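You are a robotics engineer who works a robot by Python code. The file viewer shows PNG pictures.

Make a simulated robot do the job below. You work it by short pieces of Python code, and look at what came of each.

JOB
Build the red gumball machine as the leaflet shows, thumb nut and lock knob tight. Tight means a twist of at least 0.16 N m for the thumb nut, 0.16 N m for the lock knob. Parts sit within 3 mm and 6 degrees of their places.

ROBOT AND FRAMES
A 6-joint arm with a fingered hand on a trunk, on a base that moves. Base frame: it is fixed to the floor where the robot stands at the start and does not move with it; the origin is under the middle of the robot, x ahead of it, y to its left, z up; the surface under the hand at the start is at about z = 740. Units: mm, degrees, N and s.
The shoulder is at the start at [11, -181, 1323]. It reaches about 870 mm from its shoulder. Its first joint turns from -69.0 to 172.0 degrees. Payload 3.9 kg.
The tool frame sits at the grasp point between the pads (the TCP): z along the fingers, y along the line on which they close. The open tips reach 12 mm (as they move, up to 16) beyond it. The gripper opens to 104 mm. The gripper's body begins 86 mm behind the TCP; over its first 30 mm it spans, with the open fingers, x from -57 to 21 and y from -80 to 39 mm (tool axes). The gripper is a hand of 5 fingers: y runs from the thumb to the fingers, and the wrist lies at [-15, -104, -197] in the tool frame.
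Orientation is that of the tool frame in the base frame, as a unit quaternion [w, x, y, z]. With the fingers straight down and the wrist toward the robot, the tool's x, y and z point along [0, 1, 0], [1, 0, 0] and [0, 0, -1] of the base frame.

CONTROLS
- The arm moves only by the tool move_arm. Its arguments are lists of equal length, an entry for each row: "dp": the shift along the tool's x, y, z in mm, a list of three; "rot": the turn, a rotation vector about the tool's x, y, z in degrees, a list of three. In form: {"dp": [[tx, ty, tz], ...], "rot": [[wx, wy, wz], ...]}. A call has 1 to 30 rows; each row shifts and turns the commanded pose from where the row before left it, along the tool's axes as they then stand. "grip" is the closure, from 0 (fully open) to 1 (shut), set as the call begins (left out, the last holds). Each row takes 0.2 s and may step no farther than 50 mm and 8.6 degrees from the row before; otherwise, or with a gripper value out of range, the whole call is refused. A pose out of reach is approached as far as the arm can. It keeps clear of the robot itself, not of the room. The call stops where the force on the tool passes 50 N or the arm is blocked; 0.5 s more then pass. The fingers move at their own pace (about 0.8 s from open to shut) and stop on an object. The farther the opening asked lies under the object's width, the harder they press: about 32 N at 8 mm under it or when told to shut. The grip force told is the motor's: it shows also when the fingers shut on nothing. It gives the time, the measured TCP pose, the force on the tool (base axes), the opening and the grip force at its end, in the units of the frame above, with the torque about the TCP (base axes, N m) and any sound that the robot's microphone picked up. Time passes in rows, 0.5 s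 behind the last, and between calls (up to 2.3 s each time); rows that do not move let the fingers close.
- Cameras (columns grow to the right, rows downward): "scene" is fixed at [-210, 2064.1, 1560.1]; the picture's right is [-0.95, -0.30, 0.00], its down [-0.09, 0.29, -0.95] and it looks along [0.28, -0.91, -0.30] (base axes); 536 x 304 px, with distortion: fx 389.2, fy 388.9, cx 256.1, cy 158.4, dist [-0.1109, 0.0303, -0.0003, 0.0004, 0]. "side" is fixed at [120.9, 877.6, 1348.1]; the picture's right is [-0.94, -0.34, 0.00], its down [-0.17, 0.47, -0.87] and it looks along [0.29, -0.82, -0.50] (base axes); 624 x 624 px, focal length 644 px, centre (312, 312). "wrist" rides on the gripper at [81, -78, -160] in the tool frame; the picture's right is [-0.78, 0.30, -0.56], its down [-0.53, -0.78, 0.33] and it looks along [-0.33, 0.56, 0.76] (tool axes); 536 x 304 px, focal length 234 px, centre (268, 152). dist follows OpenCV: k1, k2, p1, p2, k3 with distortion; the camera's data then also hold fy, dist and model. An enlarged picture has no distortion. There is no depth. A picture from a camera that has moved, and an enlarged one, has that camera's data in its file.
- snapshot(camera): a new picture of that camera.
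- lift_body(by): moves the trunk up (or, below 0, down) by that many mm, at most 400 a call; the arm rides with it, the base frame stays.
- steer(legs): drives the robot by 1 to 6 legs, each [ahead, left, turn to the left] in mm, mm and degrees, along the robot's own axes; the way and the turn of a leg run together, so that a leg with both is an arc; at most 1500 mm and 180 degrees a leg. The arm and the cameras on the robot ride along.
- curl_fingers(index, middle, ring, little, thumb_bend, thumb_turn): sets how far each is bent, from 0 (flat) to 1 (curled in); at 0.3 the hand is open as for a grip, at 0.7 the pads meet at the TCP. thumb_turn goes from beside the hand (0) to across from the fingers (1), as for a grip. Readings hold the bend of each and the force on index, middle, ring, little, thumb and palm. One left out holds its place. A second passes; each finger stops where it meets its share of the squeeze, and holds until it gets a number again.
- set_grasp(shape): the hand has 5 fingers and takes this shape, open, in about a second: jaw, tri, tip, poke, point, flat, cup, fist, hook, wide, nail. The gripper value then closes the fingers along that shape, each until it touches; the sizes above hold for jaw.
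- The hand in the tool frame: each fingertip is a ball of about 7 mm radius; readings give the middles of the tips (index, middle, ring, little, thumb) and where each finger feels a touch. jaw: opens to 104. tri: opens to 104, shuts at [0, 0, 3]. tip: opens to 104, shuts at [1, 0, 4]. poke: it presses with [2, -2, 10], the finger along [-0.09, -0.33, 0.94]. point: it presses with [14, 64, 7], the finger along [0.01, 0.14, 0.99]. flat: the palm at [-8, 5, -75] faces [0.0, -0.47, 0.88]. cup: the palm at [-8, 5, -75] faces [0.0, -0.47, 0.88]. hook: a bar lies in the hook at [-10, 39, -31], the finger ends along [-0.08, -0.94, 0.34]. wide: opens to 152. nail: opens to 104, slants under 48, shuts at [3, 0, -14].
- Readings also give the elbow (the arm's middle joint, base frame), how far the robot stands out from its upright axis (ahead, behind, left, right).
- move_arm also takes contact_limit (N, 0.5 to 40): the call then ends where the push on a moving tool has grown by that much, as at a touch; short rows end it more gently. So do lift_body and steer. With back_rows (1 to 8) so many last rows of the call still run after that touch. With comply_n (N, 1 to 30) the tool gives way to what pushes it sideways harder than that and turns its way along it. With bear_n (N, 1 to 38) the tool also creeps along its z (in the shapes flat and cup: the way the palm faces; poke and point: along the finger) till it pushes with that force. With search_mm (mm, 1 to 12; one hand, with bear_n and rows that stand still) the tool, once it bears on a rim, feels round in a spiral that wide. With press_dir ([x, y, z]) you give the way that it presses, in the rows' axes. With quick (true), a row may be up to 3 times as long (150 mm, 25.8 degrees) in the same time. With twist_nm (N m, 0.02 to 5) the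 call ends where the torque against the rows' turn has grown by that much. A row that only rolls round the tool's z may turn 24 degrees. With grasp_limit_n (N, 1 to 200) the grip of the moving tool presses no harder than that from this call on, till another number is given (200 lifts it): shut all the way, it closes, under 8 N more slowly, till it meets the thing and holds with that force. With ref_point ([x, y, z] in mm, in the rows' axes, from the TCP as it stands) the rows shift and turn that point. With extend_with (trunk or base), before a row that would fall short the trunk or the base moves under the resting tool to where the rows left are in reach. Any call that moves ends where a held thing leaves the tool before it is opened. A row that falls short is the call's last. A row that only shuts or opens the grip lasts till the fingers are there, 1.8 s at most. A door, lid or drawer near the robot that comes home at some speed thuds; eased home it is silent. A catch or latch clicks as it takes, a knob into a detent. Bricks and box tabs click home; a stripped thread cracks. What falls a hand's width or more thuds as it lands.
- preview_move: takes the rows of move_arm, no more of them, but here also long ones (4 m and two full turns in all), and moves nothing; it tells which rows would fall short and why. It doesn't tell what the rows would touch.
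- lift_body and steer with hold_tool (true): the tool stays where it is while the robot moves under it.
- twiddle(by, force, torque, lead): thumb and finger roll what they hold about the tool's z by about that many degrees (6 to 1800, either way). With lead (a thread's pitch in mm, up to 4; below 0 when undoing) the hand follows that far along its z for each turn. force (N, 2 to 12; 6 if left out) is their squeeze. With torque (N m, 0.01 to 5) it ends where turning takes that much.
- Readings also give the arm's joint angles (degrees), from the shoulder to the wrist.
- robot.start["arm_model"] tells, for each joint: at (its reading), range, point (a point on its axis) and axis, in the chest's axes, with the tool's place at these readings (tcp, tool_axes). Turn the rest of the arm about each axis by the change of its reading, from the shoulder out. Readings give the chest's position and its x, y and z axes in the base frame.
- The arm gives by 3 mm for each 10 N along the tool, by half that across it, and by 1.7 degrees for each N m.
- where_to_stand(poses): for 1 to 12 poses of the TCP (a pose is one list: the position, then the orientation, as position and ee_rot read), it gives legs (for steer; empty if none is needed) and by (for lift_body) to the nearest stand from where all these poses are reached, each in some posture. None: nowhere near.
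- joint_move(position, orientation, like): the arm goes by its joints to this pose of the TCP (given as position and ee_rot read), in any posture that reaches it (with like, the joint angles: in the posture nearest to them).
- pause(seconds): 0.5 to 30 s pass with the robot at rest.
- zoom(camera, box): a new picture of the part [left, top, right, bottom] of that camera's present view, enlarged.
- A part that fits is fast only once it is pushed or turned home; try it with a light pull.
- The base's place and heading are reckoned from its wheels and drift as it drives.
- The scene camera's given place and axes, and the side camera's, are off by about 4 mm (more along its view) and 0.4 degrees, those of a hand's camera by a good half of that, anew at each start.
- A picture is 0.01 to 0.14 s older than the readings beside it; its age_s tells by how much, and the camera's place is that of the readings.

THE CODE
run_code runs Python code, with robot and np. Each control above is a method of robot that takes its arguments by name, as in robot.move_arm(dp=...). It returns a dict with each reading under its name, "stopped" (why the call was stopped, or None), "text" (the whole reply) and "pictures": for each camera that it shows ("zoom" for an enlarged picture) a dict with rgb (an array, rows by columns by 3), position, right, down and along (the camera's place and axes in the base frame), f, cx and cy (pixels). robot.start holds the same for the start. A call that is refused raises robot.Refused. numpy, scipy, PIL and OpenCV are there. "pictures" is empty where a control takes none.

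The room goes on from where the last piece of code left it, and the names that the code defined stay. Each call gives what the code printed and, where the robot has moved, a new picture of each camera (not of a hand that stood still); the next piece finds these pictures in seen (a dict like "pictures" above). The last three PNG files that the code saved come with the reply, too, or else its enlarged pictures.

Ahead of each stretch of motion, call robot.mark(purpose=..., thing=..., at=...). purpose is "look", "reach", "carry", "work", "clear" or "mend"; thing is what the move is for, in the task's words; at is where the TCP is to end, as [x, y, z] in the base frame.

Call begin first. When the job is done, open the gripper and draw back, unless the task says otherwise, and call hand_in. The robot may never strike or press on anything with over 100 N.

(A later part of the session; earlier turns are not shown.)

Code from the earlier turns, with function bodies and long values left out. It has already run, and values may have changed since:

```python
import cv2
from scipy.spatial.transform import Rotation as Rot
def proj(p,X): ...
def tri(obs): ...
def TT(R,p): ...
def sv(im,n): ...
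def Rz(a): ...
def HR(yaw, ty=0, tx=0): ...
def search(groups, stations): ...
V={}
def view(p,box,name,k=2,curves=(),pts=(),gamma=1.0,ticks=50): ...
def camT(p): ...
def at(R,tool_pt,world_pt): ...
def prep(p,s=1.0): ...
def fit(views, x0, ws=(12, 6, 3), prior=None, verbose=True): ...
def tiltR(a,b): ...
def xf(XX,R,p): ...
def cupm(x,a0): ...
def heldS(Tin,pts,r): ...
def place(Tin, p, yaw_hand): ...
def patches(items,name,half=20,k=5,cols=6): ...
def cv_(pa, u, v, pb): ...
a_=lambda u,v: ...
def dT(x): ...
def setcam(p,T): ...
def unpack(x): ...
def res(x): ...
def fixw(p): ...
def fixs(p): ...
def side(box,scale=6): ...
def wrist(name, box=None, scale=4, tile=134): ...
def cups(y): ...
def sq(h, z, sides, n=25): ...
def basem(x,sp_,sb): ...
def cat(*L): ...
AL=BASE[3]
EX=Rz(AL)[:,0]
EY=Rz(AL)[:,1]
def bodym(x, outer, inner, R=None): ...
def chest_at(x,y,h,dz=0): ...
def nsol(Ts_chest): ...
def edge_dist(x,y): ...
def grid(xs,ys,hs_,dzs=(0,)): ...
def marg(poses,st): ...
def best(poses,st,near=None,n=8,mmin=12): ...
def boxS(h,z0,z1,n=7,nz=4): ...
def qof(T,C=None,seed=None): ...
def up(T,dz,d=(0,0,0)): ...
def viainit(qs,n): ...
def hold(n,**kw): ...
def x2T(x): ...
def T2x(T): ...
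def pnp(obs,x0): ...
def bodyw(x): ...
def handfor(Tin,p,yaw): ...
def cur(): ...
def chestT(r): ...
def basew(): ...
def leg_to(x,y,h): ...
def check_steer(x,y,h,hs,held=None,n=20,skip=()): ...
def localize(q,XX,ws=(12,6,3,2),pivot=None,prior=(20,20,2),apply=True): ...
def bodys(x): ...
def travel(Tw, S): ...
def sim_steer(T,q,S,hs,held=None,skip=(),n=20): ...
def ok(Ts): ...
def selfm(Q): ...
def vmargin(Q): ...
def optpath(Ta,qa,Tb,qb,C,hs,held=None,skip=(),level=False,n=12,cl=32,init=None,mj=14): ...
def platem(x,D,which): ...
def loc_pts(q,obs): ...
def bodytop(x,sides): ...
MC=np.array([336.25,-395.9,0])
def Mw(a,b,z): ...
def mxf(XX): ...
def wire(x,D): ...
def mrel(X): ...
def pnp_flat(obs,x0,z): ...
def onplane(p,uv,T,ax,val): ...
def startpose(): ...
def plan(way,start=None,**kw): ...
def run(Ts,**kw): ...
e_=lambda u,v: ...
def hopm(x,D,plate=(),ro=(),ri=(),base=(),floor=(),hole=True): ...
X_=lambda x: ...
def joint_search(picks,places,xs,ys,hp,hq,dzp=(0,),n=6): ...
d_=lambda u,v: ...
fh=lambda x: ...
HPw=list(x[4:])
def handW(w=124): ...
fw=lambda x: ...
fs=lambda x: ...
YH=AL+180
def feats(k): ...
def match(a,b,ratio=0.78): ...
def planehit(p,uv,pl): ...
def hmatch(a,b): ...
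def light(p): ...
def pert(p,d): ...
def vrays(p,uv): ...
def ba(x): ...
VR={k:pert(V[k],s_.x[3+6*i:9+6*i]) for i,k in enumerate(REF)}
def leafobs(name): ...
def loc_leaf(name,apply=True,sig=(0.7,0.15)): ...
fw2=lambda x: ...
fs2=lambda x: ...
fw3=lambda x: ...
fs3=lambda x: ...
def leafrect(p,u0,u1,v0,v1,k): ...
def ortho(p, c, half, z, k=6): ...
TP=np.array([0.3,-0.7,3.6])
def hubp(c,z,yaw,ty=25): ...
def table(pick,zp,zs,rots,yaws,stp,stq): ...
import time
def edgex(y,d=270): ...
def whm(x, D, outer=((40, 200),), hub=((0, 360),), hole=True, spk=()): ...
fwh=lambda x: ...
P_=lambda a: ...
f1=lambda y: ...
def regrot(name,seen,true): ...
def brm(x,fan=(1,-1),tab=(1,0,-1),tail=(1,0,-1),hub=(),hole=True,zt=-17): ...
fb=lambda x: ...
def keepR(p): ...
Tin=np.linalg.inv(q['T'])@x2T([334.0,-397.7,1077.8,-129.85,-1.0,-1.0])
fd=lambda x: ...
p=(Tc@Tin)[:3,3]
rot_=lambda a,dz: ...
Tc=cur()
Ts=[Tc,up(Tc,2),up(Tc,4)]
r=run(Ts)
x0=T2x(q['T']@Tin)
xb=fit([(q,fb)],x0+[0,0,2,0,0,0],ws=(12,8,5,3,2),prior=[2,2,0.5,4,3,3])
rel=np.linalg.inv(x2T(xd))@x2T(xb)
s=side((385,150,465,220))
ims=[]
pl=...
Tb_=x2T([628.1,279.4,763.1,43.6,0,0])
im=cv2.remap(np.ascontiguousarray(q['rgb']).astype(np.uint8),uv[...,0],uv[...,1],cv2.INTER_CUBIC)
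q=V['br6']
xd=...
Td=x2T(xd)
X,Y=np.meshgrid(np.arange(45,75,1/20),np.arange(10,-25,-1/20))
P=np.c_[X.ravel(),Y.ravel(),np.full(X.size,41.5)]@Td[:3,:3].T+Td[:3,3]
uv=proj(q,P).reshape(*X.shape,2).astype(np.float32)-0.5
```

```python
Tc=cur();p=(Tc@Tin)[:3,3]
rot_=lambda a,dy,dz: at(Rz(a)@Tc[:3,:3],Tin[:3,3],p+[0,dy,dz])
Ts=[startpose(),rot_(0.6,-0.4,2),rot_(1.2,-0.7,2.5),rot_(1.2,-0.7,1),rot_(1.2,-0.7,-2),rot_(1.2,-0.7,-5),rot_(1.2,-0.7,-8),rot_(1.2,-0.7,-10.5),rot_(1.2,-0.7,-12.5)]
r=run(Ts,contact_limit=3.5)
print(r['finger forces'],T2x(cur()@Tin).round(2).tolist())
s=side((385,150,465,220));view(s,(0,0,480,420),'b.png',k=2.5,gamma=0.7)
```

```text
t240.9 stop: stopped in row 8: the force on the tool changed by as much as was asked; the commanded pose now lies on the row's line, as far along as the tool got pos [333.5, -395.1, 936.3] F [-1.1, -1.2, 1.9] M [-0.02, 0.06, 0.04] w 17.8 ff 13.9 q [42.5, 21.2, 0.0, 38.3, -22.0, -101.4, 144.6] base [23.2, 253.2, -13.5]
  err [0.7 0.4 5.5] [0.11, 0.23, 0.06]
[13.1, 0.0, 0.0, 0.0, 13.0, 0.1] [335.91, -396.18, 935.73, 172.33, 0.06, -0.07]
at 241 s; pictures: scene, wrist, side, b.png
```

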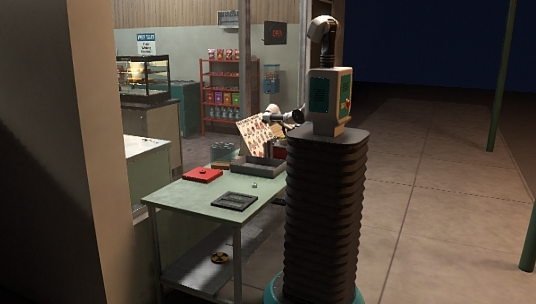

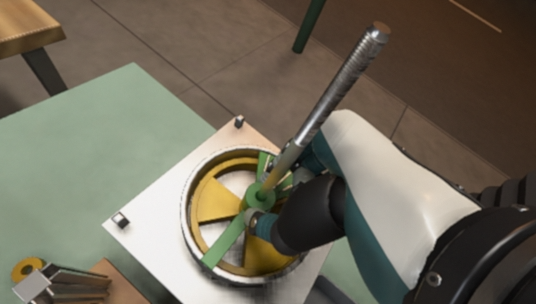

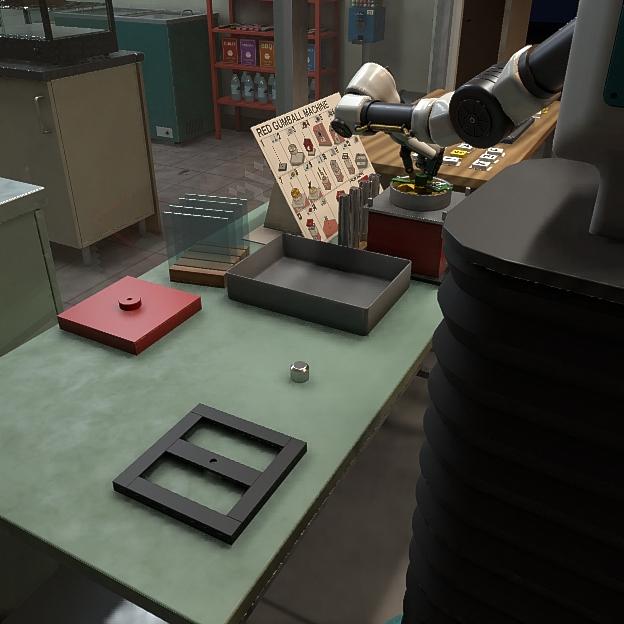

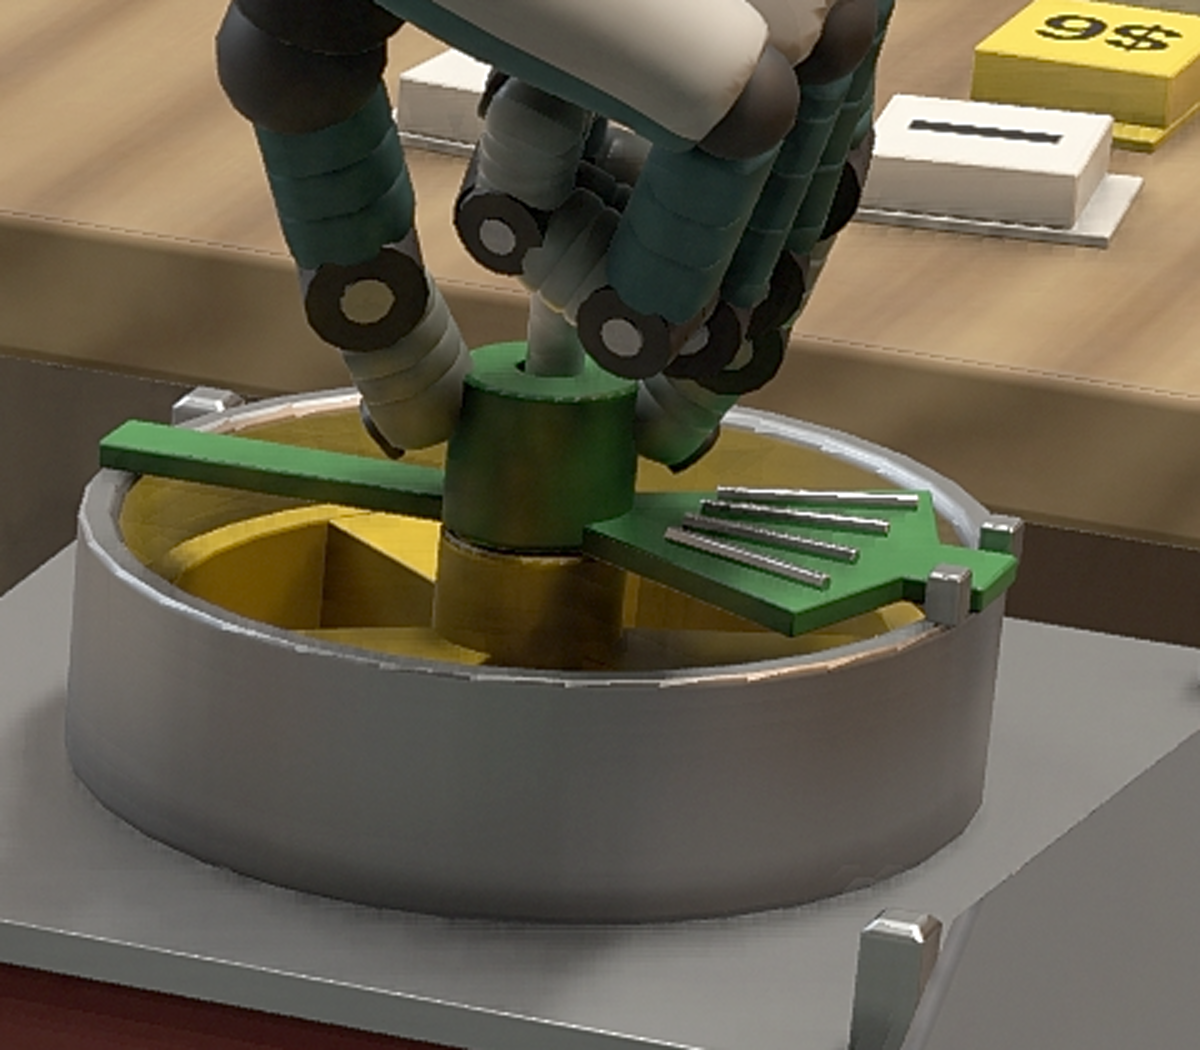

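```python
for k in ('h_ret','h_o5','h_o8','wh7','h_o3'):
    x=loc_leaf(k,apply=False);q=V[k];pv=q['T'][:3,3]
    M=TT(Rot.from_rotvec(np.radians([x[4],x[5],x[3]])).as_matrix(),pv+x[:3])@TT(np.eye(3),-pv);VR[k]=setcam(light(q),M@camT(q))
for k in ('br5','br6','wh5','wh6','wh8','h_pre'): VR[k]=V[k]
def orthoM(p,a0,a1,b0,b1,z,k=6):
    # top view in machine axes: right = +EX, up = +EY
    A,B=np.meshgrid(np.arange(a0,a1,1/k),np.arange(b1,b0,-1/k));P=np.r_[MC[:2],0]+A.reshape(-1,1)*EX+B.reshape(-1,1)*EY+[0,0,z]
    uv=proj(p,P).reshape(*A.shape,2).astype(np.float32)-0.5
    return cv2.remap(np.ascontiguousarray(p['rgb']).astype(np.uint8),uv[...,0],uv[...,1],cv2.INTER_CUBIC)
sv(np.hstack([orthoM(VR[k],115,165,-105,85,895,6) for k in ('b6','br5','br6','h_o5','wh7')]),'a.png')
```

```text
leaf n 996 x [0.39, 0.02, -0.27, -0.0, 0.05, 0.18] med 0.33
leaf n 2672 x [0.76, -0.03, -0.52, 0.01, 0.18, -0.04] med 0.26
leaf n 1731 x [0.73, -0.63, -0.41, -0.11, 0.15, -0.07] med 0.31
leaf n 1795 x [0.05, 0.94, 0.1, -0.03, 0.07, 0.07] med 0.24
leaf n 3014 x [-0.1, -0.39, 0.24, -0.04, 0.14, 0.07] med 0.26
at 241 s; pictures: a.png
```

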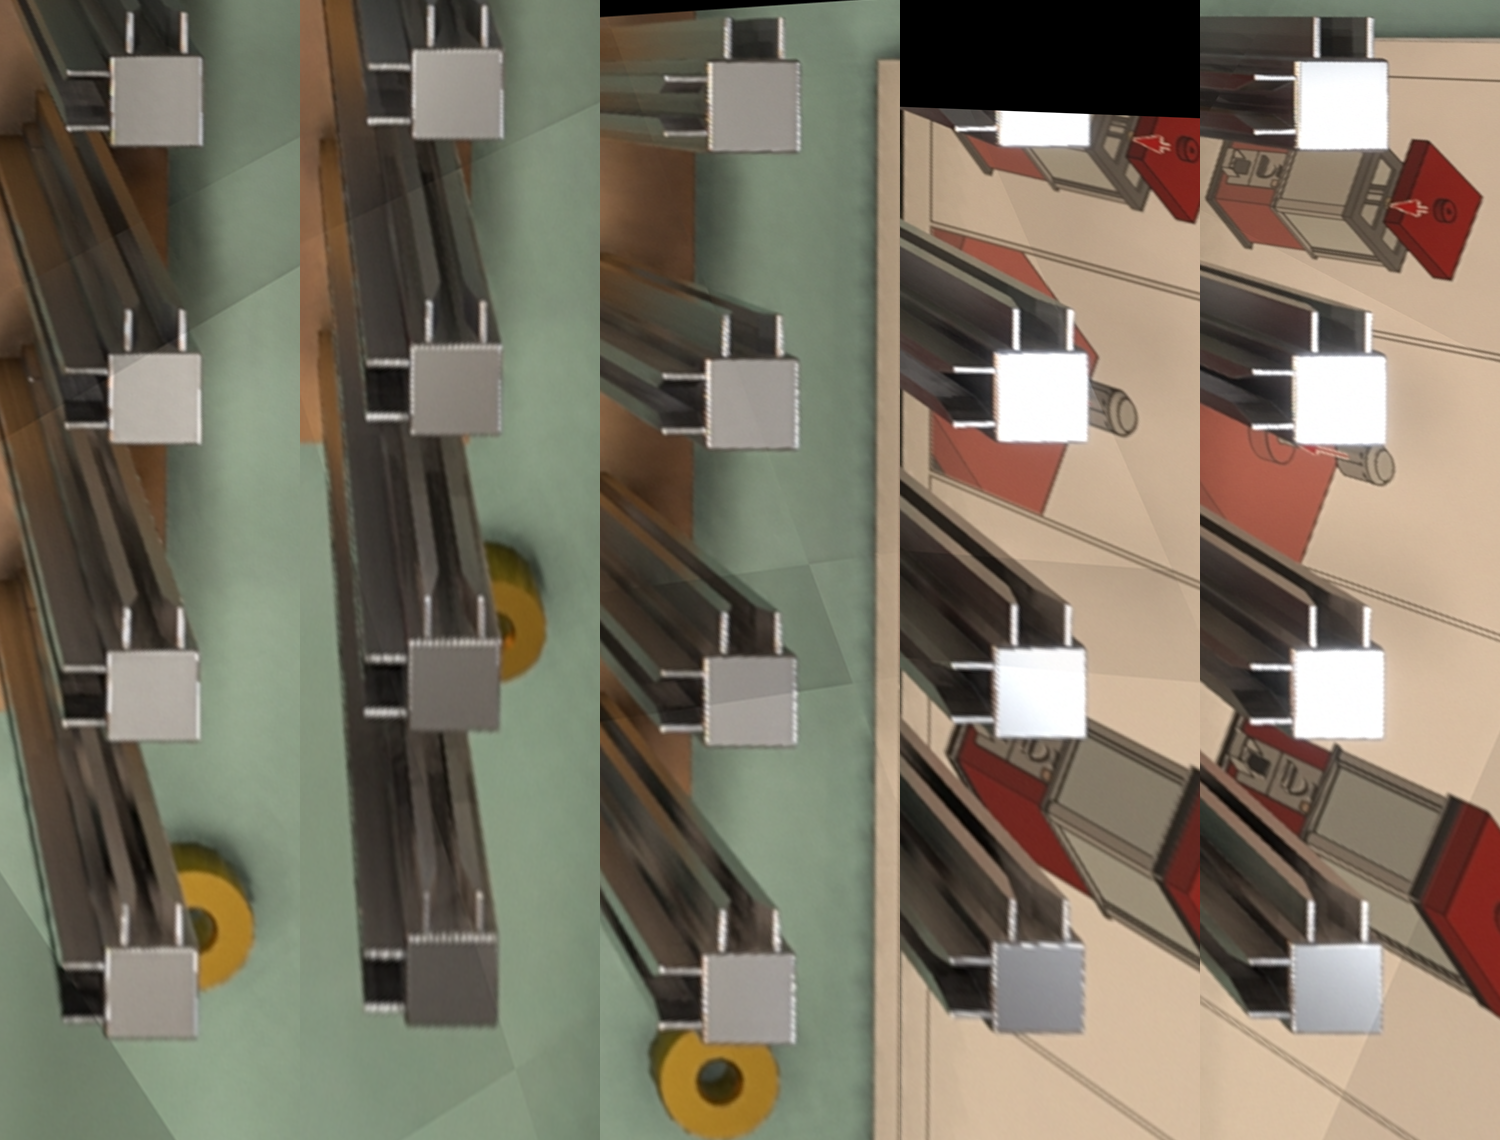

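```python
cs={'b6':[(156,101),(155,398),(153,696),(152,993)],'br5':[(457,93),(456,390),(454,686),(452,981)],'br6':[(754,106),(752,403),(750,700),(749,997)],'h_o5':[None,(1041,396),(1040,693),(1038,987)],'wh7':[(1341,104),(1339,399),(1338,693),(1337,988)]}
POST=[]
for i in range(4):
    obs=[]
    for j,k in enumerate(cs):
        if cs[k][i] is None: continue
        u,v=cs[k][i];P=Mw(115+(u-300*j)/6,85-v/6,895);obs.append((VR[k],*proj(VR[k],P)))
    X,e=tri(obs);POST.append(X);print(X.round(2).tolist(),mrel(X),np.round(np.linalg.norm(e,axis=1),1))
q=VR['br5'];view(q,(780,520,1040,860),'a.png',k=4,gamma=0.7)
q=VR['h_ret'];view(q,(880,620,1140,920),'b.png',k=4,gamma=0.7)
q=V['b7'];view(q,(0,0,2144,1216),'c.png',k=0.7,gamma=0.8)
```

```text
[485.86, -348.89, 891.24] [141.7  67.3 891.2] [0.5 0.2 0.1 0.5]
[478.69, -398.46, 891.15] [141.4  17.2 891.1] [0.1 0.7 0.3 0.4 0.3]
[471.4, -447.89, 891.38] [141.  -32.8 891.4] [0.2 0.5 0.4 0.6 0.5]
[464.27, -497.36, 891.31] [140.8 -82.7 891.3] [0.2 0.2 0.3 0.4 0. ]
at 241 s; pictures: a.png, b.png, c.png
```

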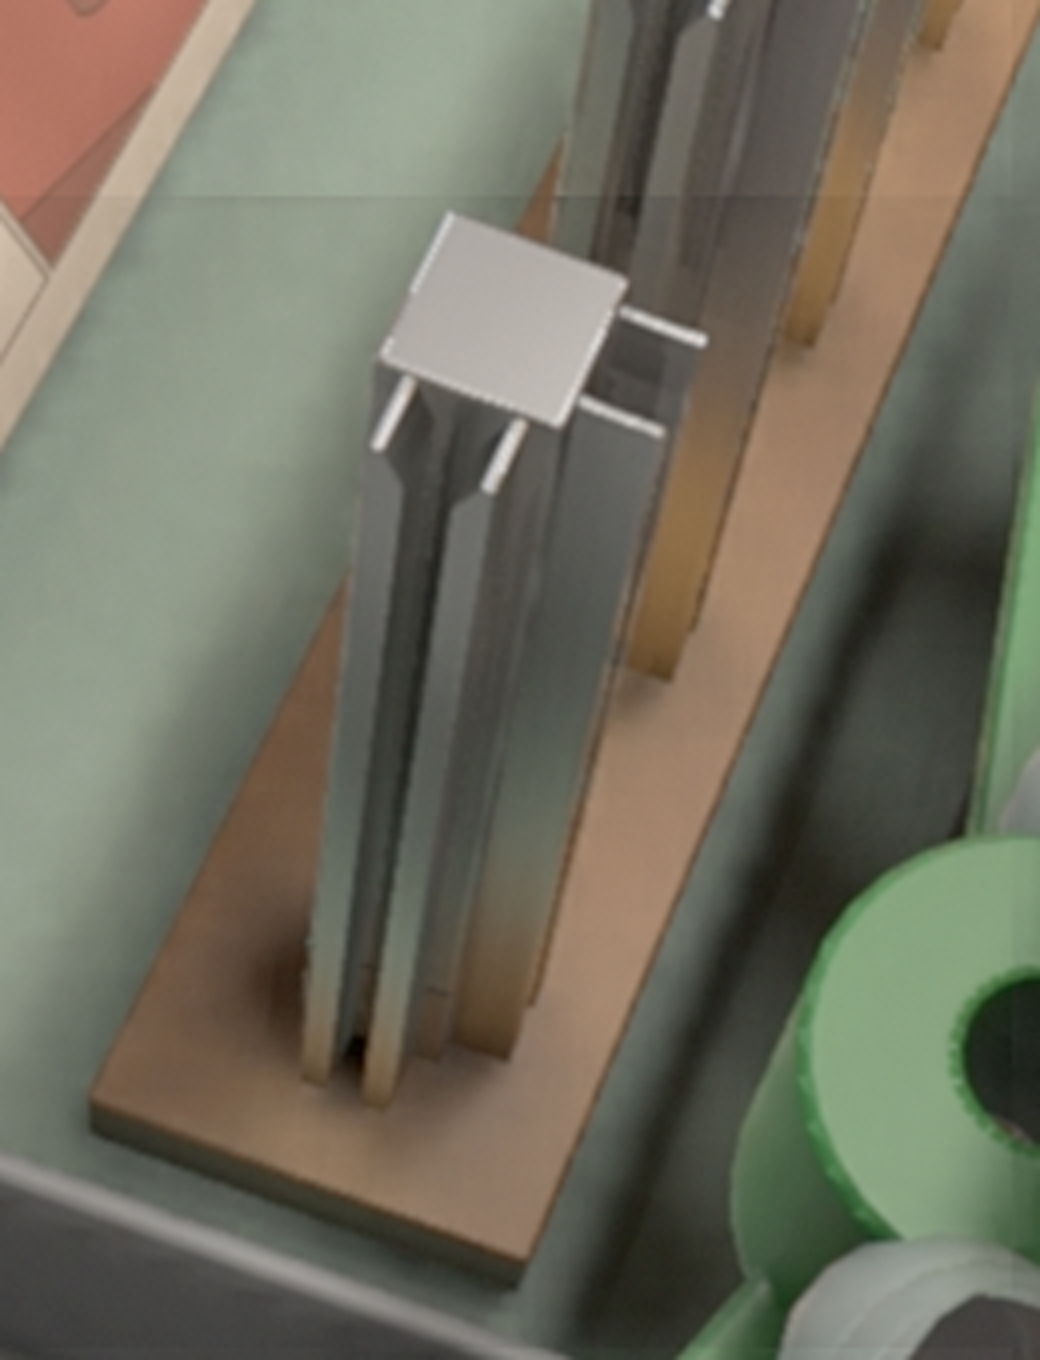

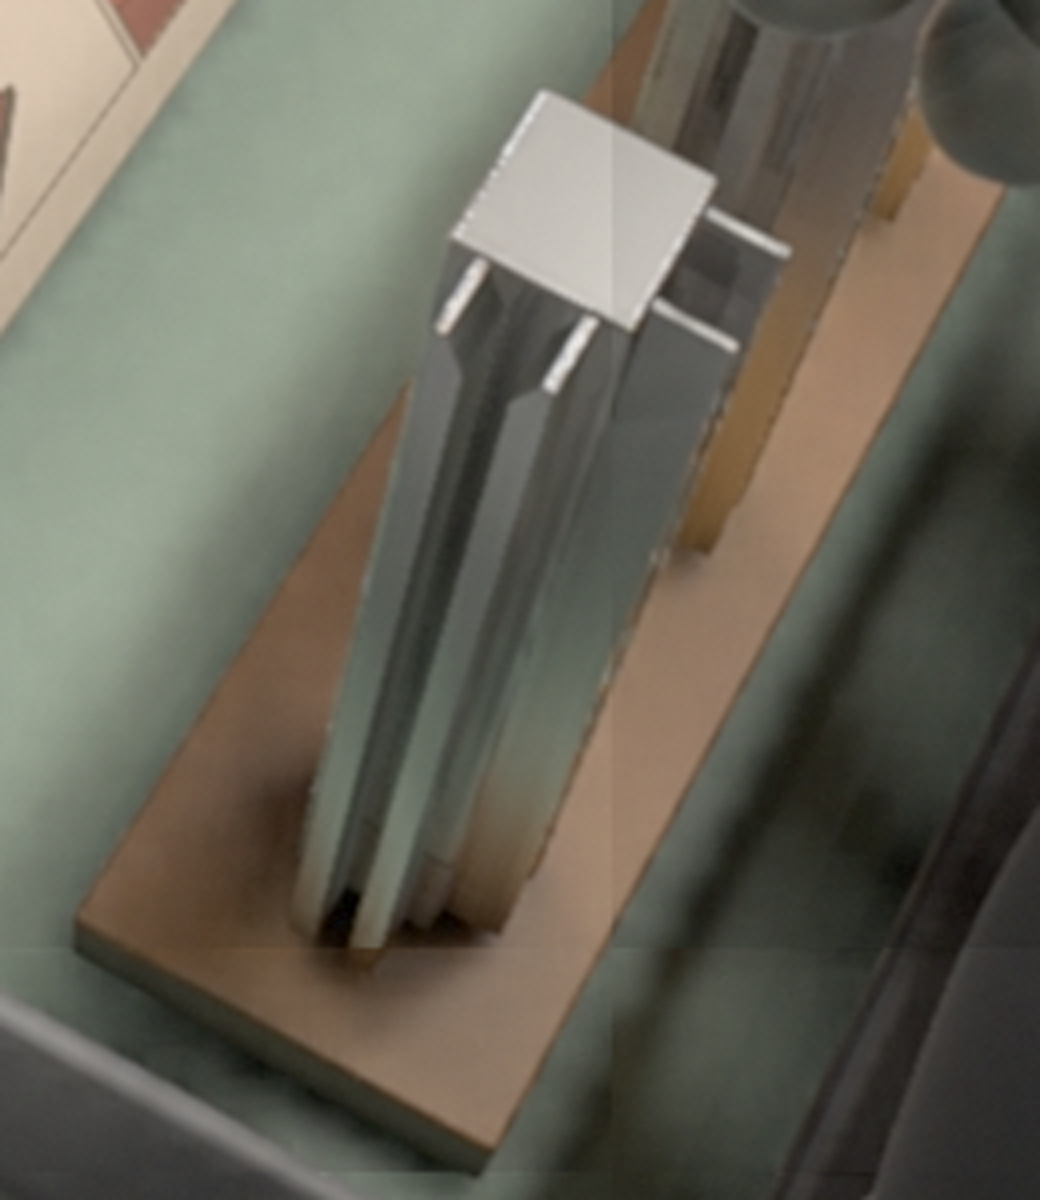

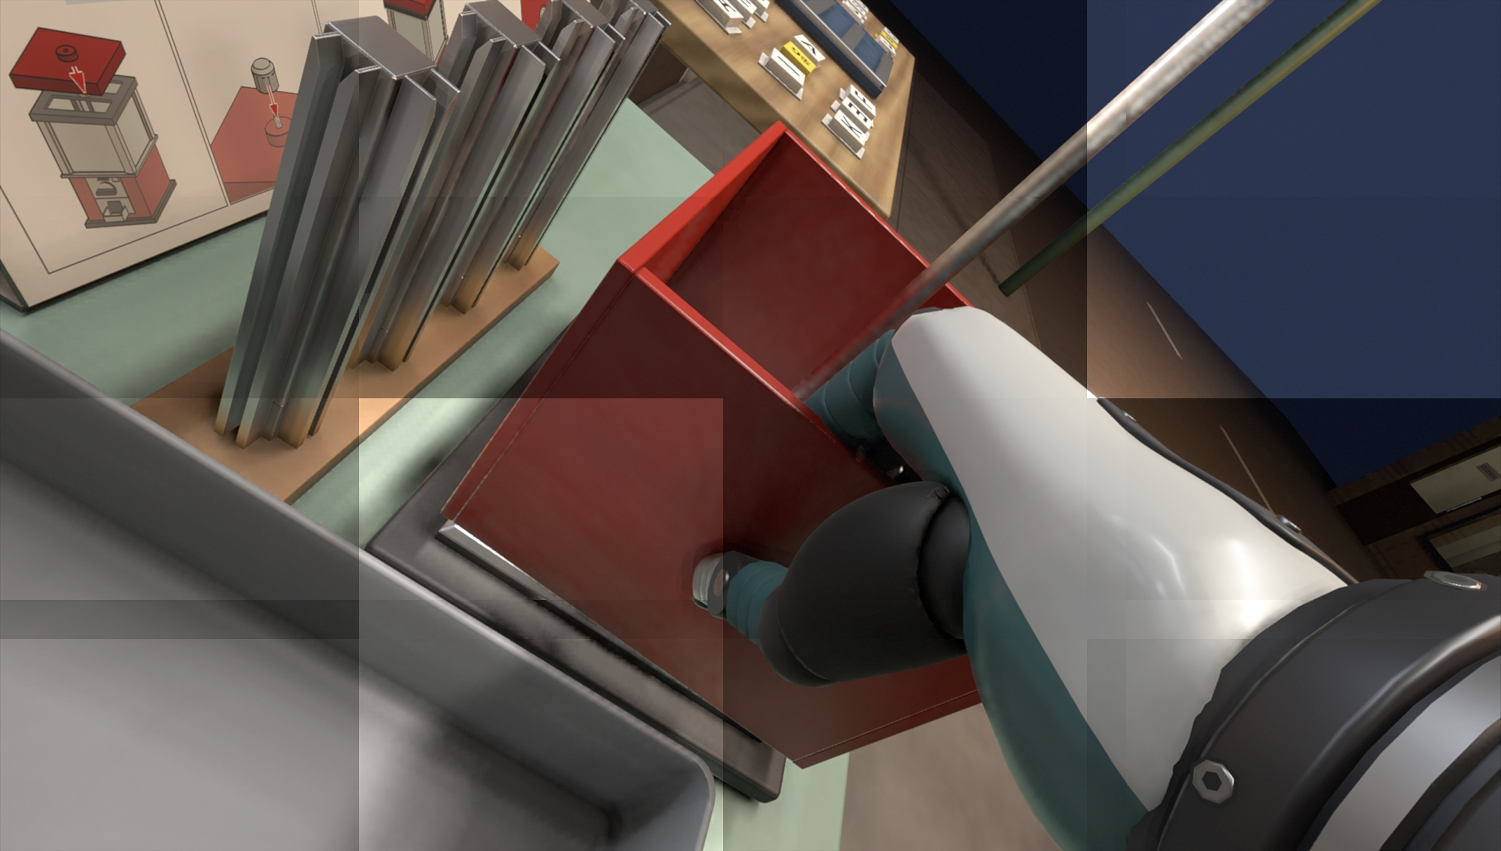

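```python
print(onplane(VR['br5'],(780+376/4,520+1106/4),TT(Rz(AL),POST[0]),1,14.7),onplane(V['b7'],(243/0.7,447/0.7),TT(Rz(AL),POST[0]),1,14.7))
CORN={'BR':(1,-1,0),'BL':(1,1,90),'FL':(-1,1,180),'FR':(-1,-1,-90)}
def pp(p,z,yaw,ty=0,tx=0): return at(HR(yaw,ty,tx),TP,[p[0],p[1],z])
sts=[(round(edgex(y,d)),y,h,0) for y in range(-450,260,100) for d in (272,350) for h in range(-60,61,15)]
print(len(sts))
G={}
for ty in (0,15,-15):
  for yw in (82,-8,-98,-188):
    for i in range(4): G['p',i,yw,ty]=[[pp(POST[i],882,yw,ty),pp(POST[i],1040,yw,ty)]]
    for c_,(a,b_,rt) in CORN.items(): G['q',c_,yw,ty]=[[pp(Mw(a*77.5,b_*77.5,0),1011,yw,ty),pp(Mw(a*77.5,b_*77.5,0),1040,yw,ty)]]
t0=time.time();MG={k:v[:,0] for k,v in search(G,sts).items()};print(time.time()-t0)
import itertools
def wrap(y): return {172:-188,262:-98,-278:82,-368:-8,352:-8}.get(y,y)
def bestopt(i,c_,s):
    o=[(min(MG['p',i,yw,ty][s],MG['q',c_,wrap(yw+CORN[c_][2]),ty][s]),yw,ty) for yw in (82,-8,-98,-188) for ty in (0,15,-15)];return max(o)
res=[]
for s in range(len(sts)):
    B={(i,c_):bestopt(i,c_,s) for i in range(4) for c_ in CORN}
    sc=max((sorted(B[i,c_][0] for i,c_ in enumerate(pm)),pm) for pm in itertools.permutations(CORN))
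    res.append((sc[0][0],sts[s],[(i,c_,round(B[i,c_][0]),)+B[i,c_][1:] for i,c_ in enumerate(sc[1])]))
for o in sorted(res,key=lambda o:-o[0])[:10]: print(round(o[0]),o[1],o[2])
```

```text
[  -3.5   14.7 -139.9] [  -5.5   14.7 -136.7]
144
15.068342447280884
7 (-6, 50, -15, 0) [(0, 'FR', 8, -8, 15), (1, 'FL', 7, -98, 0), (2, 'BR', 32, -8, -15), (3, 'BL', 25, -98, 15)]
4 (8, 150, -15, 0) [(0, 'FL', 7, -98, 0), (1, 'BR', 37, -8, -15), (2, 'FR', 7, -8, 0), (3, 'BL', 4, -8, -15)]
-3 (-20, -50, 0, 0) [(0, 'FR', -3, -8, 15), (1, 'BL', 22, -8, -15), (2, 'BR', 24, -8, -15), (3, 'FL', 10, -98, 15)]
-3 (-98, -50, 0, 0) [(0, 'FR', -3, -8, 15), (1, 'FL', -1, -98, 15), (2, 'BR', 36, -8, 15), (3, 'BL', 20, -98, 15)]
-3 (-140, -350, 30, 0) [(0, 'FL', 0, -98, 15), (1, 'BL', 19, -8, -15), (2, 'FR', -3, 82, 0), (3, 'BR', 16, -8, 0)]
-3 (-126, -250, 15, 0) [(0, 'FR', -3, 82, 0), (1, 'FL', 0, -98, 15), (2, 'BL', 15, -8, -15), (3, 'BR', 27, 82, -15)]
-4 (-112, -150, 0, 0) [(0, 'FR', 9, 82, -15), (1, 'BR', 30, -8, 15), (2, 'BL', 16, -98, 15), (3, 'FL', -4, -98, 0)]
-5 (-84, 50, 0, 0) [(0, 'FR', -5, -8, 0), (1, 'BR', 35, -8, -15), (2, 'BL', 21, -98, 15), (3, 'FL', 4, -98, 15)]
-5 (-34, -150, 0, 0) [(0, 'FR', -5, 82, -15), (1, 'BR', 21, -8, 15), (2, 'BL', 10, -98, 15), (3, 'FL', 1, -98, 0)]
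-6 (-140, -350, 45, 0) [(0, 'FR', -5, 82, -15), (1, 'BL', 14, -8, 0), (2, 'FL', 11, -8, -15), (3, 'BR', -6, -188, -15)]
at 241 s; pictures: none, as the robot has not moved
```

```python
LE=[(ty,tx) for ty in (-30,-15,0,15,30) for tx in (0,)]
def tab(st):
    G={}
    for yw in (82,-8,-98,-188):
        for i in range(4): G['p',i,yw]=[[pp(POST[i],882,yw,*l),pp(POST[i],1040,yw,*l)] for l in LE]
        for c_,(a,b_,rt) in CORN.items(): G['q',c_,yw]=[[pp(Mw(a*77.5,b_*77.5,0),1011,yw,*l),pp(Mw(a*77.5,b_*77.5,0),1040,yw,*l)] for l in LE]
    M=search(G,[st]);print(st)
    for k in [('p',i) for i in range(4)]+[('q',c_) for c_ in CORN]:
        print('%6s'%k[1],' | '.join(' '.join('%3d'%max(-9,m) for m in M[k+(yw,)][0]) for yw in (82,-8,-98,-188)))
bx,by,bh=basew()
for st in [(bx,by,bh,0),(-6,50,-15,0),(-20,-50,0,0),(-20,-50,15,0),(-34,-150,15,0)]: tab(st)
```

```text
(np.float64(20.064396955866904), np.float64(251.97759599661535), np.float64(-13.190525068839687), 0)
     0  -9  -9  -9  -9  -9 |  31  28  11  -9  -9 |  -9  -9  -9  16  30 |  -9  -9  -9  -9  -9
     1  -9  -9  -9  -9  -9 |  19   6  -9  -9  -9 |  -9  -9  -9  -8  19 |  -9  -9  -9  -9  -9
     2  -9  -9  -9  -9  -9 |  -9  -9  -9  -9  -9 |  -9  -9  -9  -9  -9 |  -9  -9  -9  -9  -9
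     3  -9  -9  -9  -9  -9 |  -9  -9  -9  -9  -9 |  -9  -9  -9  -9  -9 |  -9  -9  -9  -9  -9
    BR  -9  -9  -9  -9  -9 |  44  31  -9  -9  -9 |  -9  -9   2  32  44 |  -9  -9  -9  -9  -9
    BL  17  -9  -9  -9  -9 |  39  37  38  37  33 |  -9  14  15  21  32 |  -9  -9  -9  -9  -9
    FL  -9  12   0  -9  -9 |  -9  -9  -9  -9  -9 |  -6  -5   0  18  -9 |  -9  -9  -9  -9  -9
    FR  -9  -9  -9  -9  -9 |  -9  -9  -9  15  -9 |  15  14  22  -9  -9 |  -9  -9  -9   2   0
(-6, 50, -15, 0)
     0  18   7  -9  -9  -9 |   8  21  26  27  32 |  -9  -9  13  11   4 |  -9  -9  -9  -9  -9
     1  18  -9  -9  -9  -9 |  21  27  28  30  27 |  -9  -9  14  20  20 |  -9  -9  -9  -9  -9
     2  -9  -9  -9  -9  -9 |  28  33  31  31  -9 |  -9  -9   8  23  27 |  -9  -9  -9  -9  -9
     3  -9  -9  -9  -9  -9 |  33  36  31   2  -9 |  -9  -9  -9  25  32 |  -9  -9  -9  -9  -9
    BR  19   5  -9  -9  -9 |  35  31  33  35  35 |  -2  10  12  19  29 |  -9  -9  -9  -9  -9
    BL  21   5  -5  -9  -9 |  -2  18  20  24  33 |  -2   1   6   0  -5 |  -9  -9  -9  -9  -9
    FL  -9  18   6  -9  -9 |  -9   4   2  -9  -9 |  -9  -5  -9  -9  -9 |  -9  -9  -9  -9  -9
    FR  -9  13   2  -9  -9 |  13  -9  -9  -9  -9 |  -8  -7  -2   7  13 |  -9  -9  -9  -9  -9
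(-20, -50, 0, 0)
     0  32  15   2  -9  -9 |   9  23  21  28  35 |  -9  -4   0  10   4 |  -9  -9  -9  -9  -9
     1  38  17   2  -9  -9 |  24  23  24  35  38 |  -9  -3   1   9  21 |  -9  -9  -9  -9  -9
     2  31  18   2  -9  -9 |  28  25  30  38  30 |  -9  -1   2   9  20 |  -9  -9  -9  -9  -9
     3  26  17  -9  -9  -9 |  30  29  37  30  25 |  -9   1   3  10  20 |  -9  -9  -9  -9  -9
    BR  -6  21   7  -9  -9 |  25  24  13  -9  -9 |  -9  -8  -4   3  15 |  -9  -9  -9  -9  -9
    BL  20  21   4  -7  -9 |  -6  15  16  18  21 |  -9  -9  -2  -2  -9 |  -9  -9  -9  -9  -9
    FL  -9  -9  -8  18   0 |  -9  -9  -7  -9  -9 |  -9  -9  -9  -9  -9 |  -9  -9  -9  -9  -9
    FR  -9  -9  -9  -9   1 |  -9  -9  -9  -9  -9 |  -9  -9  -9  -2  -1 |  -9  -9  -9  -9  -9
(-20, -50, 15, 0)
     0  -9   4  25   4  -9 |  18  18  21  -9  -9 |  -9  -9  -9  -3   8 |  -9  -9  -9  -9  -9
     1  -9  -9  18   3  -9 |  19  23  -9  -9  -9 |  -9  -9  -9  -3   7 |  -9  -9  -9  -9  -9
     2  -9  -9  14  -9  -9 |  25  -9  -9  -9  -9 |  -9  -9  -9  -2   9 |  -9  -9  -9  -9  -9
     3  -9  -9  13  -9  -9 |  -9  -9  -9  -9  -9 |  -9  -9  -6   4  10 |  -9  -9  -9  -9  -9
    BR  -9  -9  -9   9  -9 |  -9  -9  -9  -9  -9 |  -9  -9  -6  -9  -9 |  -9  -9  -9  -9  -9
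    BL  -9  -9  -4  20   0 |  15  12  -9  -9  -9 |  -9  -9  -9  -7   6 |  -9  -9  -9  -9  -9
    FL  -9  -9  -9  -9  -9 |  -9  -9  -9  -9  -9 |  -9  -9  -9  -9  -9 |  -9  -9  -7  -9  -9
    FR  -9  -9  -9  -9  -9 |  -9  -9  -9  -9  -9 |  -9  -9  -9  -9  -9 |  -9  -9  -9  -9  -9
(-34, -150, 15, 0)
     0  20  30  16   3  -9 |  10  17  17  21  21 |  -9  -9  -9   0   5 |  -9  -9  -9  -9  -9
     1  -9  22  21   4  -9 |  20  15  22  20  -9 |  -9  -9  -9  -1  10 |  -9  -9  -9  -9  -9
     2  -9   3  25   4  -9 |  18  18  20  -9  -9 |  -9  -9  -9  -3   8 |  -9  -9  -9  -9  -9
     3  -9  -9  18   3  -9 |  19  22  -9  -9  -9 |  -9  -9  -9  -3   7 |  -9  -9  -9  -9  -9
    BR  -9  -9  -9  15  -1 |  14  -9  -9  -9  -9 |  -9  -9  -9  -9   3 |  -9  -9  -9  -9  -9
    BL   8  15  26  10  -1 |  -9   1  12   8  10 |  -9  -9  -9   0  -9 |  -9  -9  -9  -9  -9
    FL  -9  -9  -9  -9  17 |  -9  -9  -9  -9  -9 |  -9  -9  -9  -9  -9 |  13  -9  -9  -9  -9
    FR  -9  -9  -9  -9  -9 |  -7  -9  -9  -9  -9 |  -9  -9  -9  -9  -4 |  -9  -9  -9  -9  -9
at 241 s; pictures: none, as the robot has not moved
```

```python
sts=[(round(edgex(y,d)),y,h,0) for y in range(-50,211,40) for d in (270,310,350) for h in range(-35,1,5)]
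print(len(sts));TY=(-30,-20,-10,0,10,20,30)
G={}
for ty in TY:
  for yw in (82,-8,-98):
    for i in range(4): G['p',i,yw,ty]=[[pp(POST[i],882,yw,ty),pp(POST[i],915,yw,ty)]]
    for c_,(a,b_,rt) in CORN.items(): G['q',c_,yw,ty]=[[pp(Mw(a*77.5,b_*77.5,0),1011,yw,ty),pp(Mw(a*77.5,b_*77.5,0),1036,yw,ty)]]
t0=time.time();MG={k:v[:,0] for k,v in search(G,sts).items()};print(time.time()-t0)
def bestopt(i,c_,s):
    o=[(min(MG['p',i,yw,ty][s],MG['q',c_,wrap(yw+CORN[c_][2]),ty][s]),yw,ty) for yw in (82,-8,-98) for ty in TY if wrap(yw+CORN[c_][2])!=-188];return max(o)
res=[]
for s in range(len(sts)):
    B={(i,c_):bestopt(i,c_,s) for i in range(4) for c_ in CORN}
    sc=max((sorted(B[i,c_][0] for i,c_ in enumerate(pm)),pm) for pm in itertools.permutations(CORN))
    res.append((sc[0][0],sts[s],[(i,c_,round(B[i,c_][0]),)+B[i,c_][1:] for i,c_ in enumerate(sc[1])]))
for o in sorted(res,key=lambda o:-o[0])[:10]: print(round(o[0]),o[1],o[2])
```

```text
168
24.134283304214478
14 (10, 150, -10, 0) [(0, 'FL', 14, -98, 0), (1, 'BR', 39, -8, -30), (2, 'FR', 15, -8, 0), (3, 'BL', 28, -8, -30)]
13 (-1, 70, -10, 0) [(0, 'FR', 13, -8, 10), (1, 'FL', 21, -98, 0), (2, 'BR', 39, -8, -10), (3, 'BL', 40, -98, 30)]
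12 (-47, 30, -5, 0) [(0, 'FL', 16, -98, 0), (1, 'FR', 12, -8, 20), (2, 'BR', 37, -8, 0), (3, 'BL', 39, -98, 30)]
11 (-76, 110, 0, 0) [(0, 'FL', 12, -98, 10), (1, 'BR', 36, -8, -20), (2, 'FR', 11, -8, 0), (3, 'BL', 18, -98, 30)]
11 (-58, -50, -5, 0) [(0, 'FR', 11, -8, 30), (1, 'FL', 12, -98, 0), (2, 'BR', 38, -8, 10), (3, 'BL', 30, -98, 30)]
10 (-6, 30, -10, 0) [(0, 'FR', 10, -8, 20), (1, 'FL', 22, -98, 0), (2, 'BR', 39, -8, 0), (3, 'BL', 35, -98, 30)]
10 (-52, -10, -5, 0) [(0, 'FR', 10, -8, 30), (1, 'FL', 16, -98, 0), (2, 'BR', 37, -8, 10), (3, 'BL', 35, -98, 30)]
10 (5, 110, -15, 0) [(0, 'FL', 10, -98, 0), (1, 'FR', 20, -8, 20), (2, 'BL', 34, -98, 30), (3, 'BR', 30, -8, -30)]
9 (-1, 70, -15, 0) [(0, 'FR', 17, -8, 20), (1, 'FL', 9, -98, 0), (2, 'BR', 35, -8, 0), (3, 'BL', 35, -98, 30)]
9 (-93, -10, 0, 0) [(0, 'FR', 13, -8, 30), (1, 'FL', 9, -98, 10), (2, 'BR', 39, -8, 0), (3, 'BL', 35, -98, 30)]
at 241 s; pictures: none, as the robot has not moved
```

```python
q=VR['wh8'];view(q,(600,0,1050,500),'a.png',k=2.5)
sP=side((150,180,265,295));V['sP']=sP;view(sP,(0,0,690,690),'b.png',k=2,gamma=0.7)
view(VR['br5'],(0,640,400,1216),'c.png',k=2)
```

```text
at 241 s; pictures: a.png, b.png, c.png
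```

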